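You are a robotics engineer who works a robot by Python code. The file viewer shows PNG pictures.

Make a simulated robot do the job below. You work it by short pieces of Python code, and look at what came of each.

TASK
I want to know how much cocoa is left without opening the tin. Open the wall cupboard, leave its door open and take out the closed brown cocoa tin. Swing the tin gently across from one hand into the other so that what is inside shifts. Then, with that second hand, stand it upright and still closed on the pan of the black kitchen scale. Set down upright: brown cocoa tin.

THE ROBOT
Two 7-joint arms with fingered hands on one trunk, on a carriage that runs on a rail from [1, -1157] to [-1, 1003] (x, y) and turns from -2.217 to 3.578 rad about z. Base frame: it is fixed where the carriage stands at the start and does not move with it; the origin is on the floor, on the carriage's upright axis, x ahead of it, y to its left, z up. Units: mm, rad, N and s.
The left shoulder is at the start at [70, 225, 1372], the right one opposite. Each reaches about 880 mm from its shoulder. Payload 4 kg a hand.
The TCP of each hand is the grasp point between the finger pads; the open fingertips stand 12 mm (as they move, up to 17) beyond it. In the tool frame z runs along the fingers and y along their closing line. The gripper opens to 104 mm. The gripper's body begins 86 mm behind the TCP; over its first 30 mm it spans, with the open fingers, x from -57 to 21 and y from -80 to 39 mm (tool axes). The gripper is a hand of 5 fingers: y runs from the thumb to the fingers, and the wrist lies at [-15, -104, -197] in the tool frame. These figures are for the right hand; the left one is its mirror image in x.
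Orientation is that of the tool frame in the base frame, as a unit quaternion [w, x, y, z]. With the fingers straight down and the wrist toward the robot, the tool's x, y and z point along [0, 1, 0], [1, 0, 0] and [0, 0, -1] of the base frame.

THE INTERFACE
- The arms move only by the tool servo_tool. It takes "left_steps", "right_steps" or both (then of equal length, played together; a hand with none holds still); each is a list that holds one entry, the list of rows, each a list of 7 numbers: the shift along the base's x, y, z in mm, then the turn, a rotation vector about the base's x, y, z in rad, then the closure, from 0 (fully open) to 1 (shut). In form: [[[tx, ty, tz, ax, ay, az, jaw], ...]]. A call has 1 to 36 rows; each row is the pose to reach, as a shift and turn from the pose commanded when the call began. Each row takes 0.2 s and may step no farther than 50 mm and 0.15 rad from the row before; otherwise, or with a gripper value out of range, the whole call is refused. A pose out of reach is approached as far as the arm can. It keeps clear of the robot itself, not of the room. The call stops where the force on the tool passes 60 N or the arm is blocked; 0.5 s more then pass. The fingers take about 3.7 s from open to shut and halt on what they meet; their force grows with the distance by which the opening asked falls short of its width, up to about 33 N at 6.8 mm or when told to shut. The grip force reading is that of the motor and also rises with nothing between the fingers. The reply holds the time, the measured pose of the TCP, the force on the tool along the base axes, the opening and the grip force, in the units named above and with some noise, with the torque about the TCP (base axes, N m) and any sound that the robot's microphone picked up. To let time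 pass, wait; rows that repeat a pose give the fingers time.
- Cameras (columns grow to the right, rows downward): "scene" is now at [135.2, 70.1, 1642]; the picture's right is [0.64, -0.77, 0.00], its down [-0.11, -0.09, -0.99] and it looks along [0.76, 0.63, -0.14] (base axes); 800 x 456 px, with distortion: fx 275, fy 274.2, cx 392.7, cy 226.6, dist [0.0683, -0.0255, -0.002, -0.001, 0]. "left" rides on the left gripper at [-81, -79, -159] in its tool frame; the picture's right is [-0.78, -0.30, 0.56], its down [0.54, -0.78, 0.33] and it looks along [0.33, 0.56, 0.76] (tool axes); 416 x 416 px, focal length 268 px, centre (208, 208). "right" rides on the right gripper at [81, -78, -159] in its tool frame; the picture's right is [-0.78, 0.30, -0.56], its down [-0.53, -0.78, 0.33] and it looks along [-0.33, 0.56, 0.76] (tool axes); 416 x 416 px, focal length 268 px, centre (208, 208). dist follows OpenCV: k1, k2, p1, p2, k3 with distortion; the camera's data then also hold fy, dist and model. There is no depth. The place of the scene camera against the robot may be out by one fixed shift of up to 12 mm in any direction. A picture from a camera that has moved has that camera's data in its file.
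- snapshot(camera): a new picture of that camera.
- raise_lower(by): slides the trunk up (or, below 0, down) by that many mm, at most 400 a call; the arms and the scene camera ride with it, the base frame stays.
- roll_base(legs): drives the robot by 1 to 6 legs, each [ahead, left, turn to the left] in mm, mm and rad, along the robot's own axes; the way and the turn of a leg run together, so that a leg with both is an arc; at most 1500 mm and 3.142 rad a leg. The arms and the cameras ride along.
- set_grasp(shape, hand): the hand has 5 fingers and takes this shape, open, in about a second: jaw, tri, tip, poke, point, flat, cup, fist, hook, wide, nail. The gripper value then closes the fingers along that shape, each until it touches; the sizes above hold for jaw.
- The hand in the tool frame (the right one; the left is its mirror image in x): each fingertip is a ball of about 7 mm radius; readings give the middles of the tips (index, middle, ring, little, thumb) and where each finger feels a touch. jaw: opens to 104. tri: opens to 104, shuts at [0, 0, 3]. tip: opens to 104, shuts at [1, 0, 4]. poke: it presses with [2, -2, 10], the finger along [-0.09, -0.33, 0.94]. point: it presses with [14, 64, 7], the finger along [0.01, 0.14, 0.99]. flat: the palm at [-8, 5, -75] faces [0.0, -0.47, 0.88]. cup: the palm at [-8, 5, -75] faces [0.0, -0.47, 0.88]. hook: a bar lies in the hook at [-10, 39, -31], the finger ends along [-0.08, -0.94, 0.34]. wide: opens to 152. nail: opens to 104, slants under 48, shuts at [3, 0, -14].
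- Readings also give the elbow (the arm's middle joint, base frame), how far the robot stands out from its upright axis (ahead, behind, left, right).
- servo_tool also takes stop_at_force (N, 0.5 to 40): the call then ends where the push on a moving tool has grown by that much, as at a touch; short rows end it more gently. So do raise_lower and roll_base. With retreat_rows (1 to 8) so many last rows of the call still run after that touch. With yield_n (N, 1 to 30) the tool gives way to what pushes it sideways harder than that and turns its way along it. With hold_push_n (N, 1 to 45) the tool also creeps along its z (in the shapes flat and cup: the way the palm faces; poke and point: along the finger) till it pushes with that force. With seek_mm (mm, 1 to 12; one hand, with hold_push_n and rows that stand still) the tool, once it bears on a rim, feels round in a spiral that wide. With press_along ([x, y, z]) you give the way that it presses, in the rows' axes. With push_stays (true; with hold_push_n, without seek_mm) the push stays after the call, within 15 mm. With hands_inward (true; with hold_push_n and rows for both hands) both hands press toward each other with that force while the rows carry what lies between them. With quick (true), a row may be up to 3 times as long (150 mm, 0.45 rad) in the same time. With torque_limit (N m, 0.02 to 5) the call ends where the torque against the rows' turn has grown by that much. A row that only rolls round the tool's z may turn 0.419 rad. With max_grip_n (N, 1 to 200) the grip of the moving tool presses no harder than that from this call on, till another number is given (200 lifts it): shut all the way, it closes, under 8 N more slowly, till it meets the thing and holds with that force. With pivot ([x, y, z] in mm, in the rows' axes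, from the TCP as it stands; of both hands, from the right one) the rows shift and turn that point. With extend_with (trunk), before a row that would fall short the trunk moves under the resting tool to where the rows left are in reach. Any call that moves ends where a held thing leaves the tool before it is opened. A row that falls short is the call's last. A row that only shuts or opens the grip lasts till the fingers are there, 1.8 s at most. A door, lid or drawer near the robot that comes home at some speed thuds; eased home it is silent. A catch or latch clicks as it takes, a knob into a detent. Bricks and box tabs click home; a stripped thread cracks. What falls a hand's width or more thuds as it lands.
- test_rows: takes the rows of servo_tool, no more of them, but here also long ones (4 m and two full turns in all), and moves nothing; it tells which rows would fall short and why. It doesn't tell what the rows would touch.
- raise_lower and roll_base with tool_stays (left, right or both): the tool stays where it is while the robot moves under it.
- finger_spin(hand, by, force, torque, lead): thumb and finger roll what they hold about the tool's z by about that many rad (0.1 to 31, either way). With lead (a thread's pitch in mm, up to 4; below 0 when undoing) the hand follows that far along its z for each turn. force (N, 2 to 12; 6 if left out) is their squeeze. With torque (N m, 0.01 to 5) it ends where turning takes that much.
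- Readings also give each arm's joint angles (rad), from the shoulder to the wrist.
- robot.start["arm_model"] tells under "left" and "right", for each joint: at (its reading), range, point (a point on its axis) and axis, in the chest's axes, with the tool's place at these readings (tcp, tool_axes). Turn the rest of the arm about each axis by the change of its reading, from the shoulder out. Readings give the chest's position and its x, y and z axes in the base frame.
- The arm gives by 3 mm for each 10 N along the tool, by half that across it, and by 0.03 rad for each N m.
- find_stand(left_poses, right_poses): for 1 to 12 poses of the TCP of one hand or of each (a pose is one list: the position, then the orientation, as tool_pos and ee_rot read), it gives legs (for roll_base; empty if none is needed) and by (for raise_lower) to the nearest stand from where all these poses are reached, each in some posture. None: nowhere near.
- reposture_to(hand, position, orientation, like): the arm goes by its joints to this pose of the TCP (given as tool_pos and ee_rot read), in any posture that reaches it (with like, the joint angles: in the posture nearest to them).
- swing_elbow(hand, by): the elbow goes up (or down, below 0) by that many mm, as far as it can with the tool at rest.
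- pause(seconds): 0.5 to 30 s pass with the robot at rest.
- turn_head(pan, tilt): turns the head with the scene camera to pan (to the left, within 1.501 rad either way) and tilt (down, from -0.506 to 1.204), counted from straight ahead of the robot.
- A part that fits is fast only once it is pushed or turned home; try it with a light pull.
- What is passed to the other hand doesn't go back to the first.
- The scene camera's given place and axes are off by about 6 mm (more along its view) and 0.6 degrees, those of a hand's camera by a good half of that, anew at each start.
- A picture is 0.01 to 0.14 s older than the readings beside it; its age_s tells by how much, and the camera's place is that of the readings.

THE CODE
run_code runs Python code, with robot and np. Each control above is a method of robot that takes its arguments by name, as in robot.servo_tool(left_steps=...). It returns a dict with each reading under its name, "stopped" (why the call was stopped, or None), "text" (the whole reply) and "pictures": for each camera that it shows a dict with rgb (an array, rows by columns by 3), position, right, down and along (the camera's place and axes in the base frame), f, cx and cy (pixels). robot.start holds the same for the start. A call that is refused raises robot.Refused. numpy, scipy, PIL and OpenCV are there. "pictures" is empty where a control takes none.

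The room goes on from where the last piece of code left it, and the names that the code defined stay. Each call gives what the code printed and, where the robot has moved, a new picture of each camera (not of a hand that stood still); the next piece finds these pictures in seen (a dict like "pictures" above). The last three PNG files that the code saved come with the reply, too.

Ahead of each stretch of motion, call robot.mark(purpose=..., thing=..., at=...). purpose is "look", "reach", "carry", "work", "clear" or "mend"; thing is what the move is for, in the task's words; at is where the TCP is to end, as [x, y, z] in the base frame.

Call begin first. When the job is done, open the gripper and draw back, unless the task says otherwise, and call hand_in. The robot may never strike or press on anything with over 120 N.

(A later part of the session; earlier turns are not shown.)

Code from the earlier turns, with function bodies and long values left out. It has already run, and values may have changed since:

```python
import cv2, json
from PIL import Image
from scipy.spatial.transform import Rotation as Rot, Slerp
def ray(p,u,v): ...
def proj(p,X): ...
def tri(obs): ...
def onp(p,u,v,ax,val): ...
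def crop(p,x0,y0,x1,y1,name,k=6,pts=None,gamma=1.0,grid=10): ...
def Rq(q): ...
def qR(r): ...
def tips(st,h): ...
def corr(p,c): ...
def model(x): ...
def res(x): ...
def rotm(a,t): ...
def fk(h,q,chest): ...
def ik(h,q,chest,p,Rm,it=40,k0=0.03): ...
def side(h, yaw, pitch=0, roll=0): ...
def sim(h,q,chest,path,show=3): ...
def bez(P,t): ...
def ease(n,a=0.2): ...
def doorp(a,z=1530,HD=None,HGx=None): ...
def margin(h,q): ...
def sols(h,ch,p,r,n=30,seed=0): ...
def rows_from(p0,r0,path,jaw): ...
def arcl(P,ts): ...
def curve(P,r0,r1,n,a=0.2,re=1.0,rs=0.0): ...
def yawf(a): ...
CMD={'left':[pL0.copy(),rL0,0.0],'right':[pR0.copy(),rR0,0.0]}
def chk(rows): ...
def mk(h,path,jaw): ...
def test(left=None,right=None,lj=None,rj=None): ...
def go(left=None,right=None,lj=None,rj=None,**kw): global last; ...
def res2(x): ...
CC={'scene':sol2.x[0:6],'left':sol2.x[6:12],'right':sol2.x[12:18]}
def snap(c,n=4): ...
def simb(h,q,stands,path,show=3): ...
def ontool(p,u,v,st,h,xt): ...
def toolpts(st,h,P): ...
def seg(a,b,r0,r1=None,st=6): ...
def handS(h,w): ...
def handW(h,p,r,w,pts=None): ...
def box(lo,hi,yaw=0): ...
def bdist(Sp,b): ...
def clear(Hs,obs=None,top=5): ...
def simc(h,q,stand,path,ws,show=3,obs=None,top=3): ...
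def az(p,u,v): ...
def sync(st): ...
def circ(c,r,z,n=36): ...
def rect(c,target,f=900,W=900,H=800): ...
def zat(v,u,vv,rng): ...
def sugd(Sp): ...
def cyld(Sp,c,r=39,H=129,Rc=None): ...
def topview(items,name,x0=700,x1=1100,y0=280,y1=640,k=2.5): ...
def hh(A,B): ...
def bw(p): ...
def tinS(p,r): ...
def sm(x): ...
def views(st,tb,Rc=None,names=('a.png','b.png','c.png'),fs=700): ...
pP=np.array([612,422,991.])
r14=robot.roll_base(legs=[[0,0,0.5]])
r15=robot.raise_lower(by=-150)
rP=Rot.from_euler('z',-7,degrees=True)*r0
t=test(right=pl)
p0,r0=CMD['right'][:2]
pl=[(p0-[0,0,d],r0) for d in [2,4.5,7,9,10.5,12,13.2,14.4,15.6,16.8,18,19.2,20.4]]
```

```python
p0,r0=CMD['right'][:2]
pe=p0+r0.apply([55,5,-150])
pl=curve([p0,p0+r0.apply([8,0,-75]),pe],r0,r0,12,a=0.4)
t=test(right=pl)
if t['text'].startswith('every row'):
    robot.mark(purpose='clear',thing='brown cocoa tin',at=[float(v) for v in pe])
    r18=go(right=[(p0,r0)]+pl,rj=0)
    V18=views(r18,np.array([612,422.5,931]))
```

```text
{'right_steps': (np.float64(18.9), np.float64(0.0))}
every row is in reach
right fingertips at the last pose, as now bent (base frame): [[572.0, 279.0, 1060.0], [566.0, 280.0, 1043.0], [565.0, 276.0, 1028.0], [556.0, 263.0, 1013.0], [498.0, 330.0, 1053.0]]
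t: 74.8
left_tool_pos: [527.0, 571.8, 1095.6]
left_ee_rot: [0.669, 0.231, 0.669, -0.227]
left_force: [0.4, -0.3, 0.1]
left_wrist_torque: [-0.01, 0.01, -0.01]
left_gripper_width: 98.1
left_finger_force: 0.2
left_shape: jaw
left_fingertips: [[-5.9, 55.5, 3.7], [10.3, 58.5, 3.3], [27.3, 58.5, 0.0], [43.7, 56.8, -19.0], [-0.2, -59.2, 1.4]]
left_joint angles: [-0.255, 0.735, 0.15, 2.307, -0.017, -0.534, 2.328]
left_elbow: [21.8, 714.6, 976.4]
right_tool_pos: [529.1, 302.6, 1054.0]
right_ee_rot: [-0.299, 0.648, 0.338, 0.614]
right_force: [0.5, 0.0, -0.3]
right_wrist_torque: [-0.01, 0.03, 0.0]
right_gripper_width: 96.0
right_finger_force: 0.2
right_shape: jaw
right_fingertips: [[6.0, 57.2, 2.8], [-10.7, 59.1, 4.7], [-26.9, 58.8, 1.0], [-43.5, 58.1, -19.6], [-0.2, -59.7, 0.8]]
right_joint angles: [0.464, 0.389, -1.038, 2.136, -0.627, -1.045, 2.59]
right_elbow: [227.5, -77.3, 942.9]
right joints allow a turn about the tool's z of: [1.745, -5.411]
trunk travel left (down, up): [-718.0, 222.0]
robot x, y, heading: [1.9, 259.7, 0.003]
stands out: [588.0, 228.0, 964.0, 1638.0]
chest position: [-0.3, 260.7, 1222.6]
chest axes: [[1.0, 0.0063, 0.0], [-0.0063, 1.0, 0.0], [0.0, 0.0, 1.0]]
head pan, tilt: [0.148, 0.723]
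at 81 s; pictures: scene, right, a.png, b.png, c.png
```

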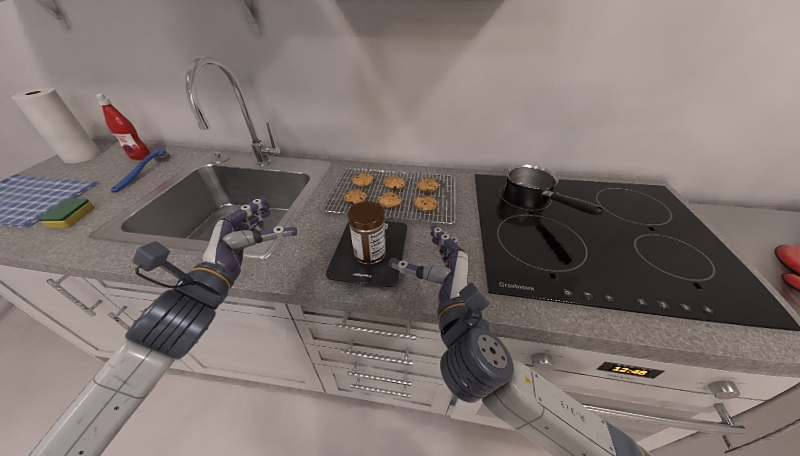

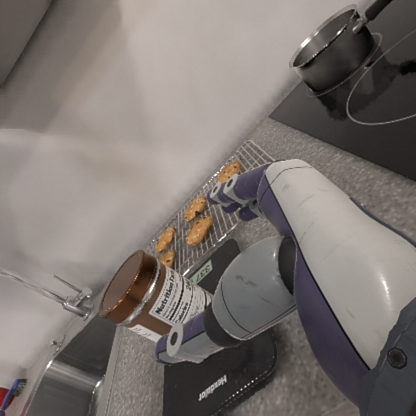

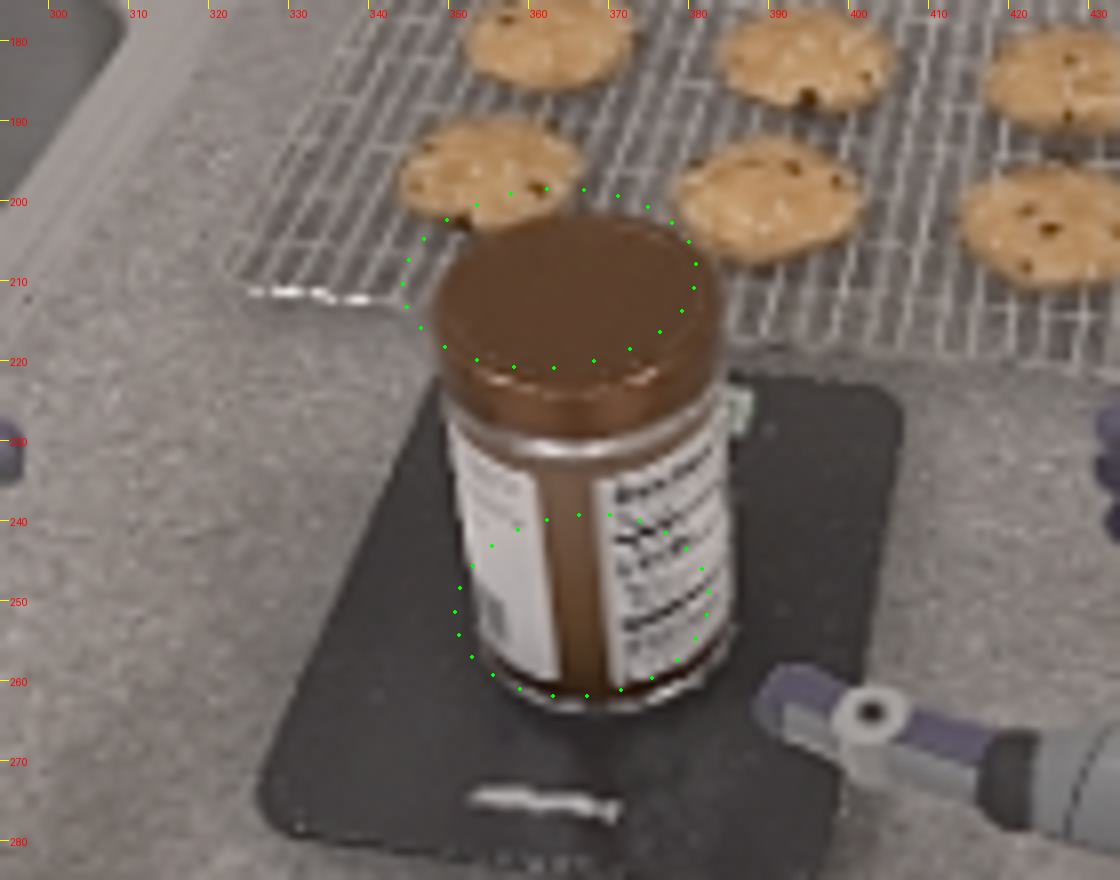

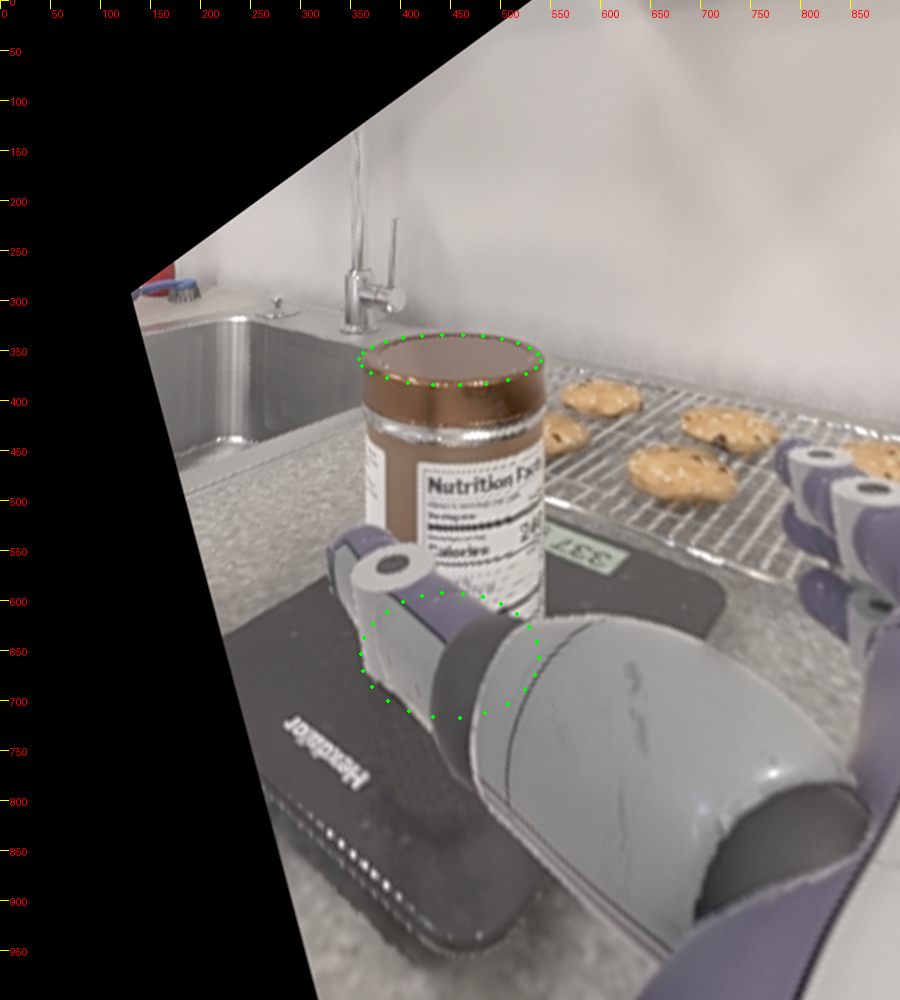

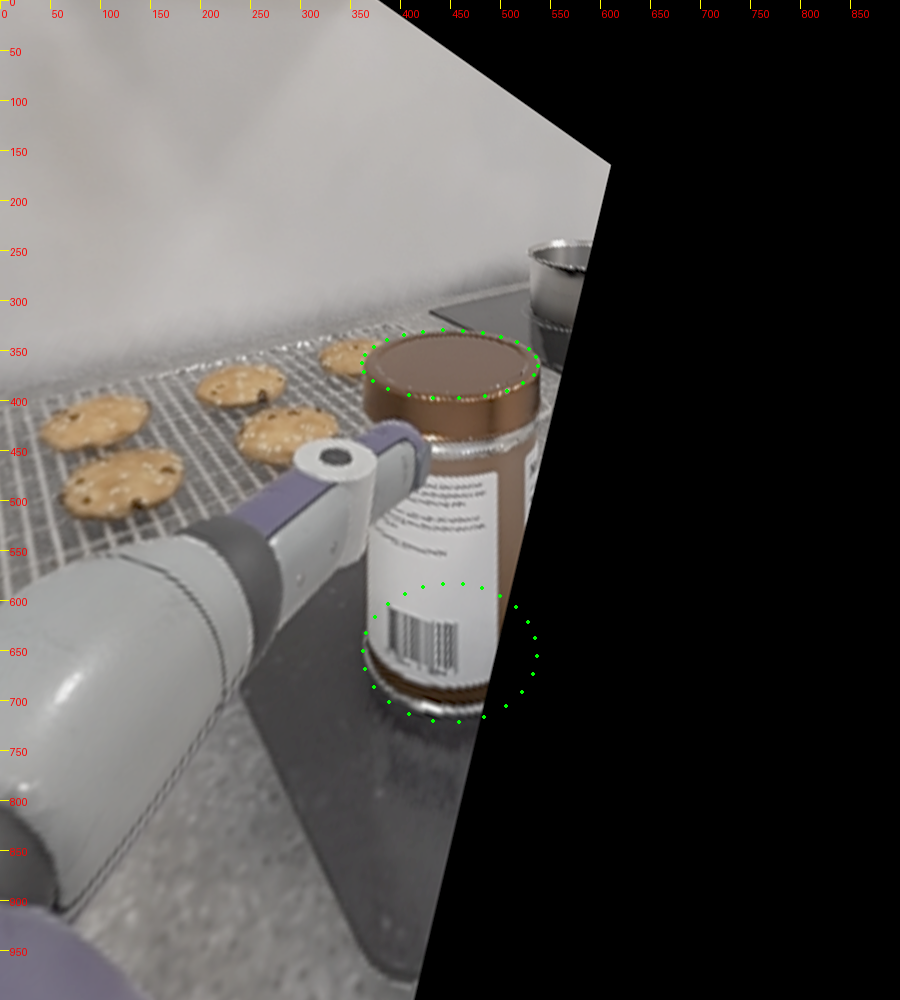

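```python
Rf=corr(snap('right'),CC['right']);Sf=snap('scene');Lf=snap('left')
print(np.abs(Sf['rgb'][195:270,340:395].astype(float)-V18['scene']['rgb'][195:270,340:395]).mean())
yy,xx=np.meshgrid(np.linspace(380,470,720),np.linspace(690,740,400));m=(proj(Rf,np.c_[xx.ravel(),yy.ravel(),np.full(xx.size,931)]).reshape(400,720,2)-0.5).astype(np.float32)
Image.fromarray(cv2.remap(Rf['rgb'],m[...,0],m[...,1],cv2.INTER_CUBIC)).save('a.png')
Image.fromarray(Sf['rgb']).resize((1600,912),Image.LANCZOS).save('b.png');Image.fromarray(Lf['rgb']).resize((832,832),Image.LANCZOS).save('c.png')
```

```text
0.48153535353535354
at 88 s; pictures: a.png, b.png, c.png
```

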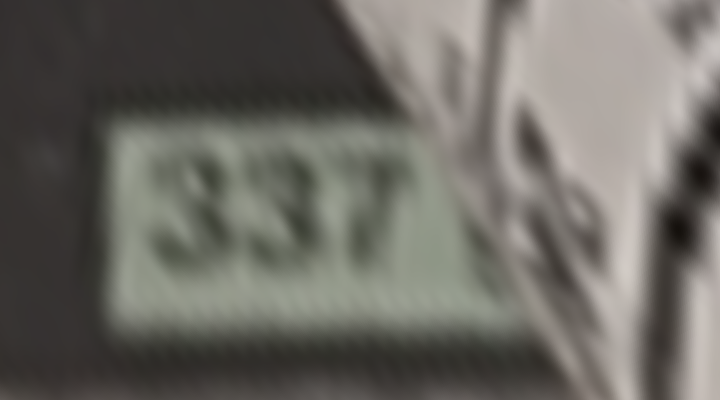

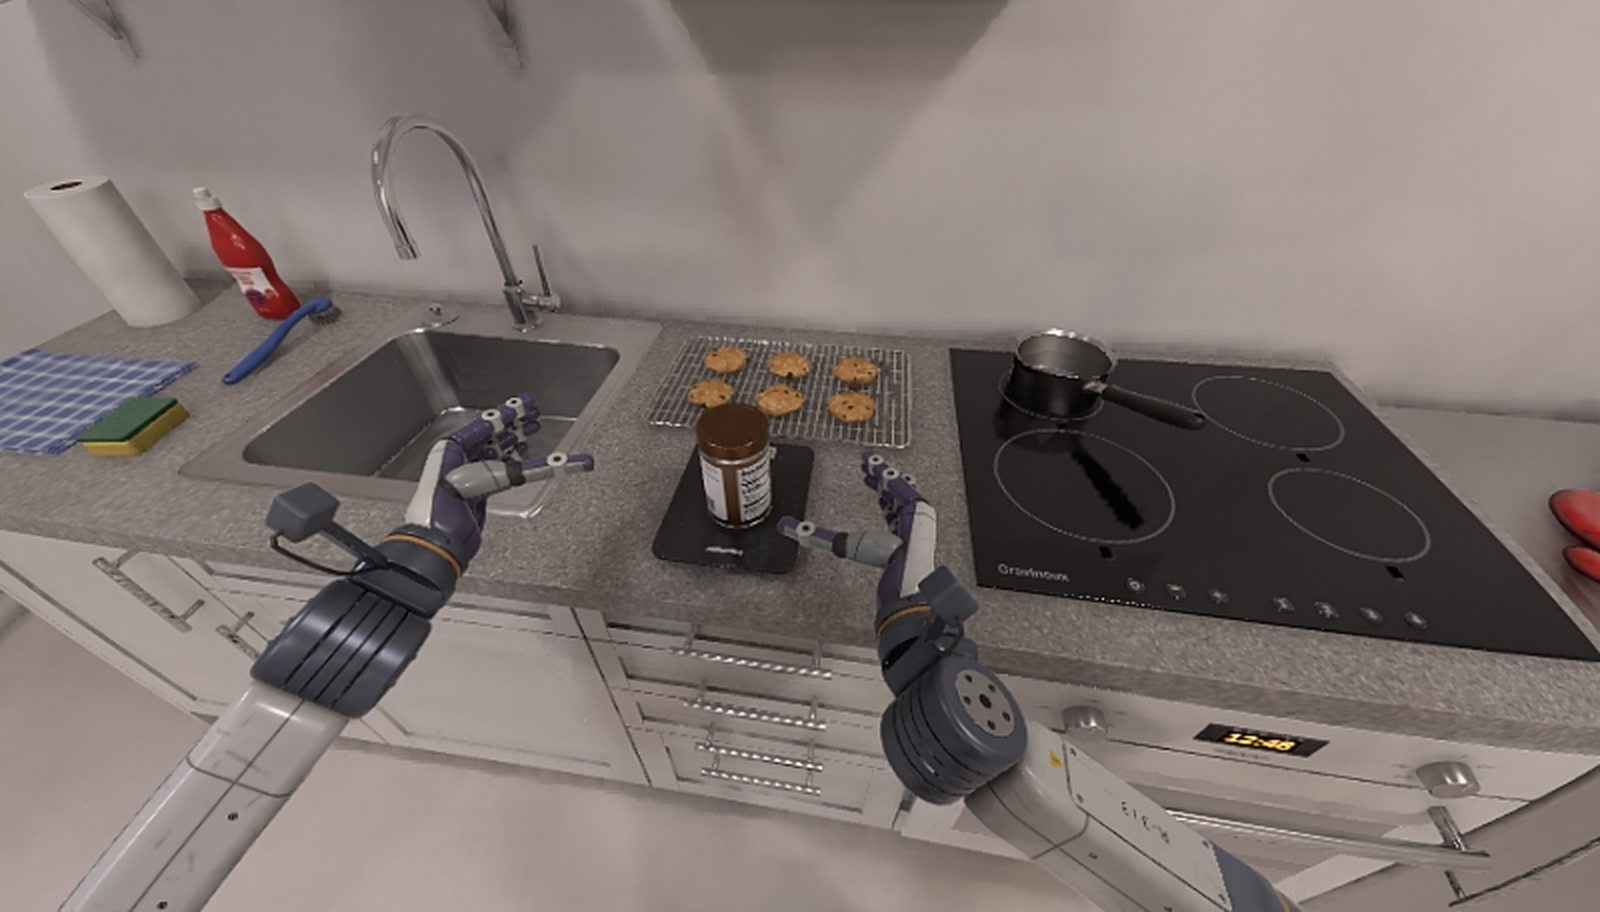

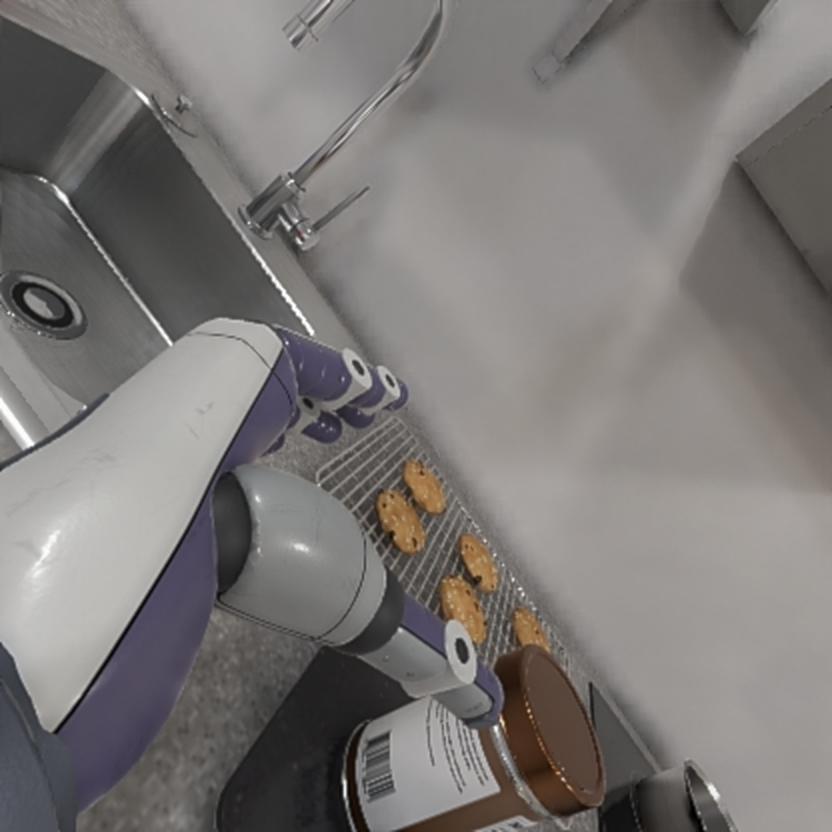

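```python
robot.mark(purpose='look',thing='door of the wall cupboard',at=[float(v) for v in r18['right_tool_pos']])
r19=robot.turn_head(pan=0.3,tilt=0.36);print(r19['stopped'],r19['t'],r19['right_force'],r19['left_force'])
```

```text
None 90.1 [-0.1, 0.4, 0.5] [-0.5, -0.3, 0.6]
at 90 s; pictures: scene
```

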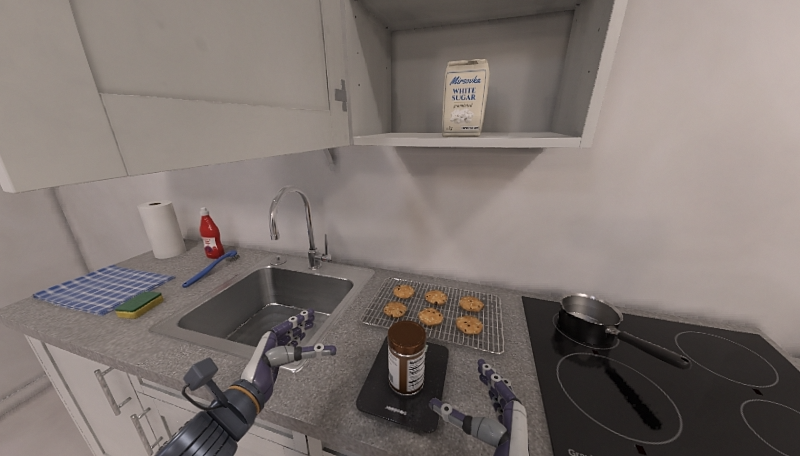

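Request:
hand_in()

```text
Handed in.
```

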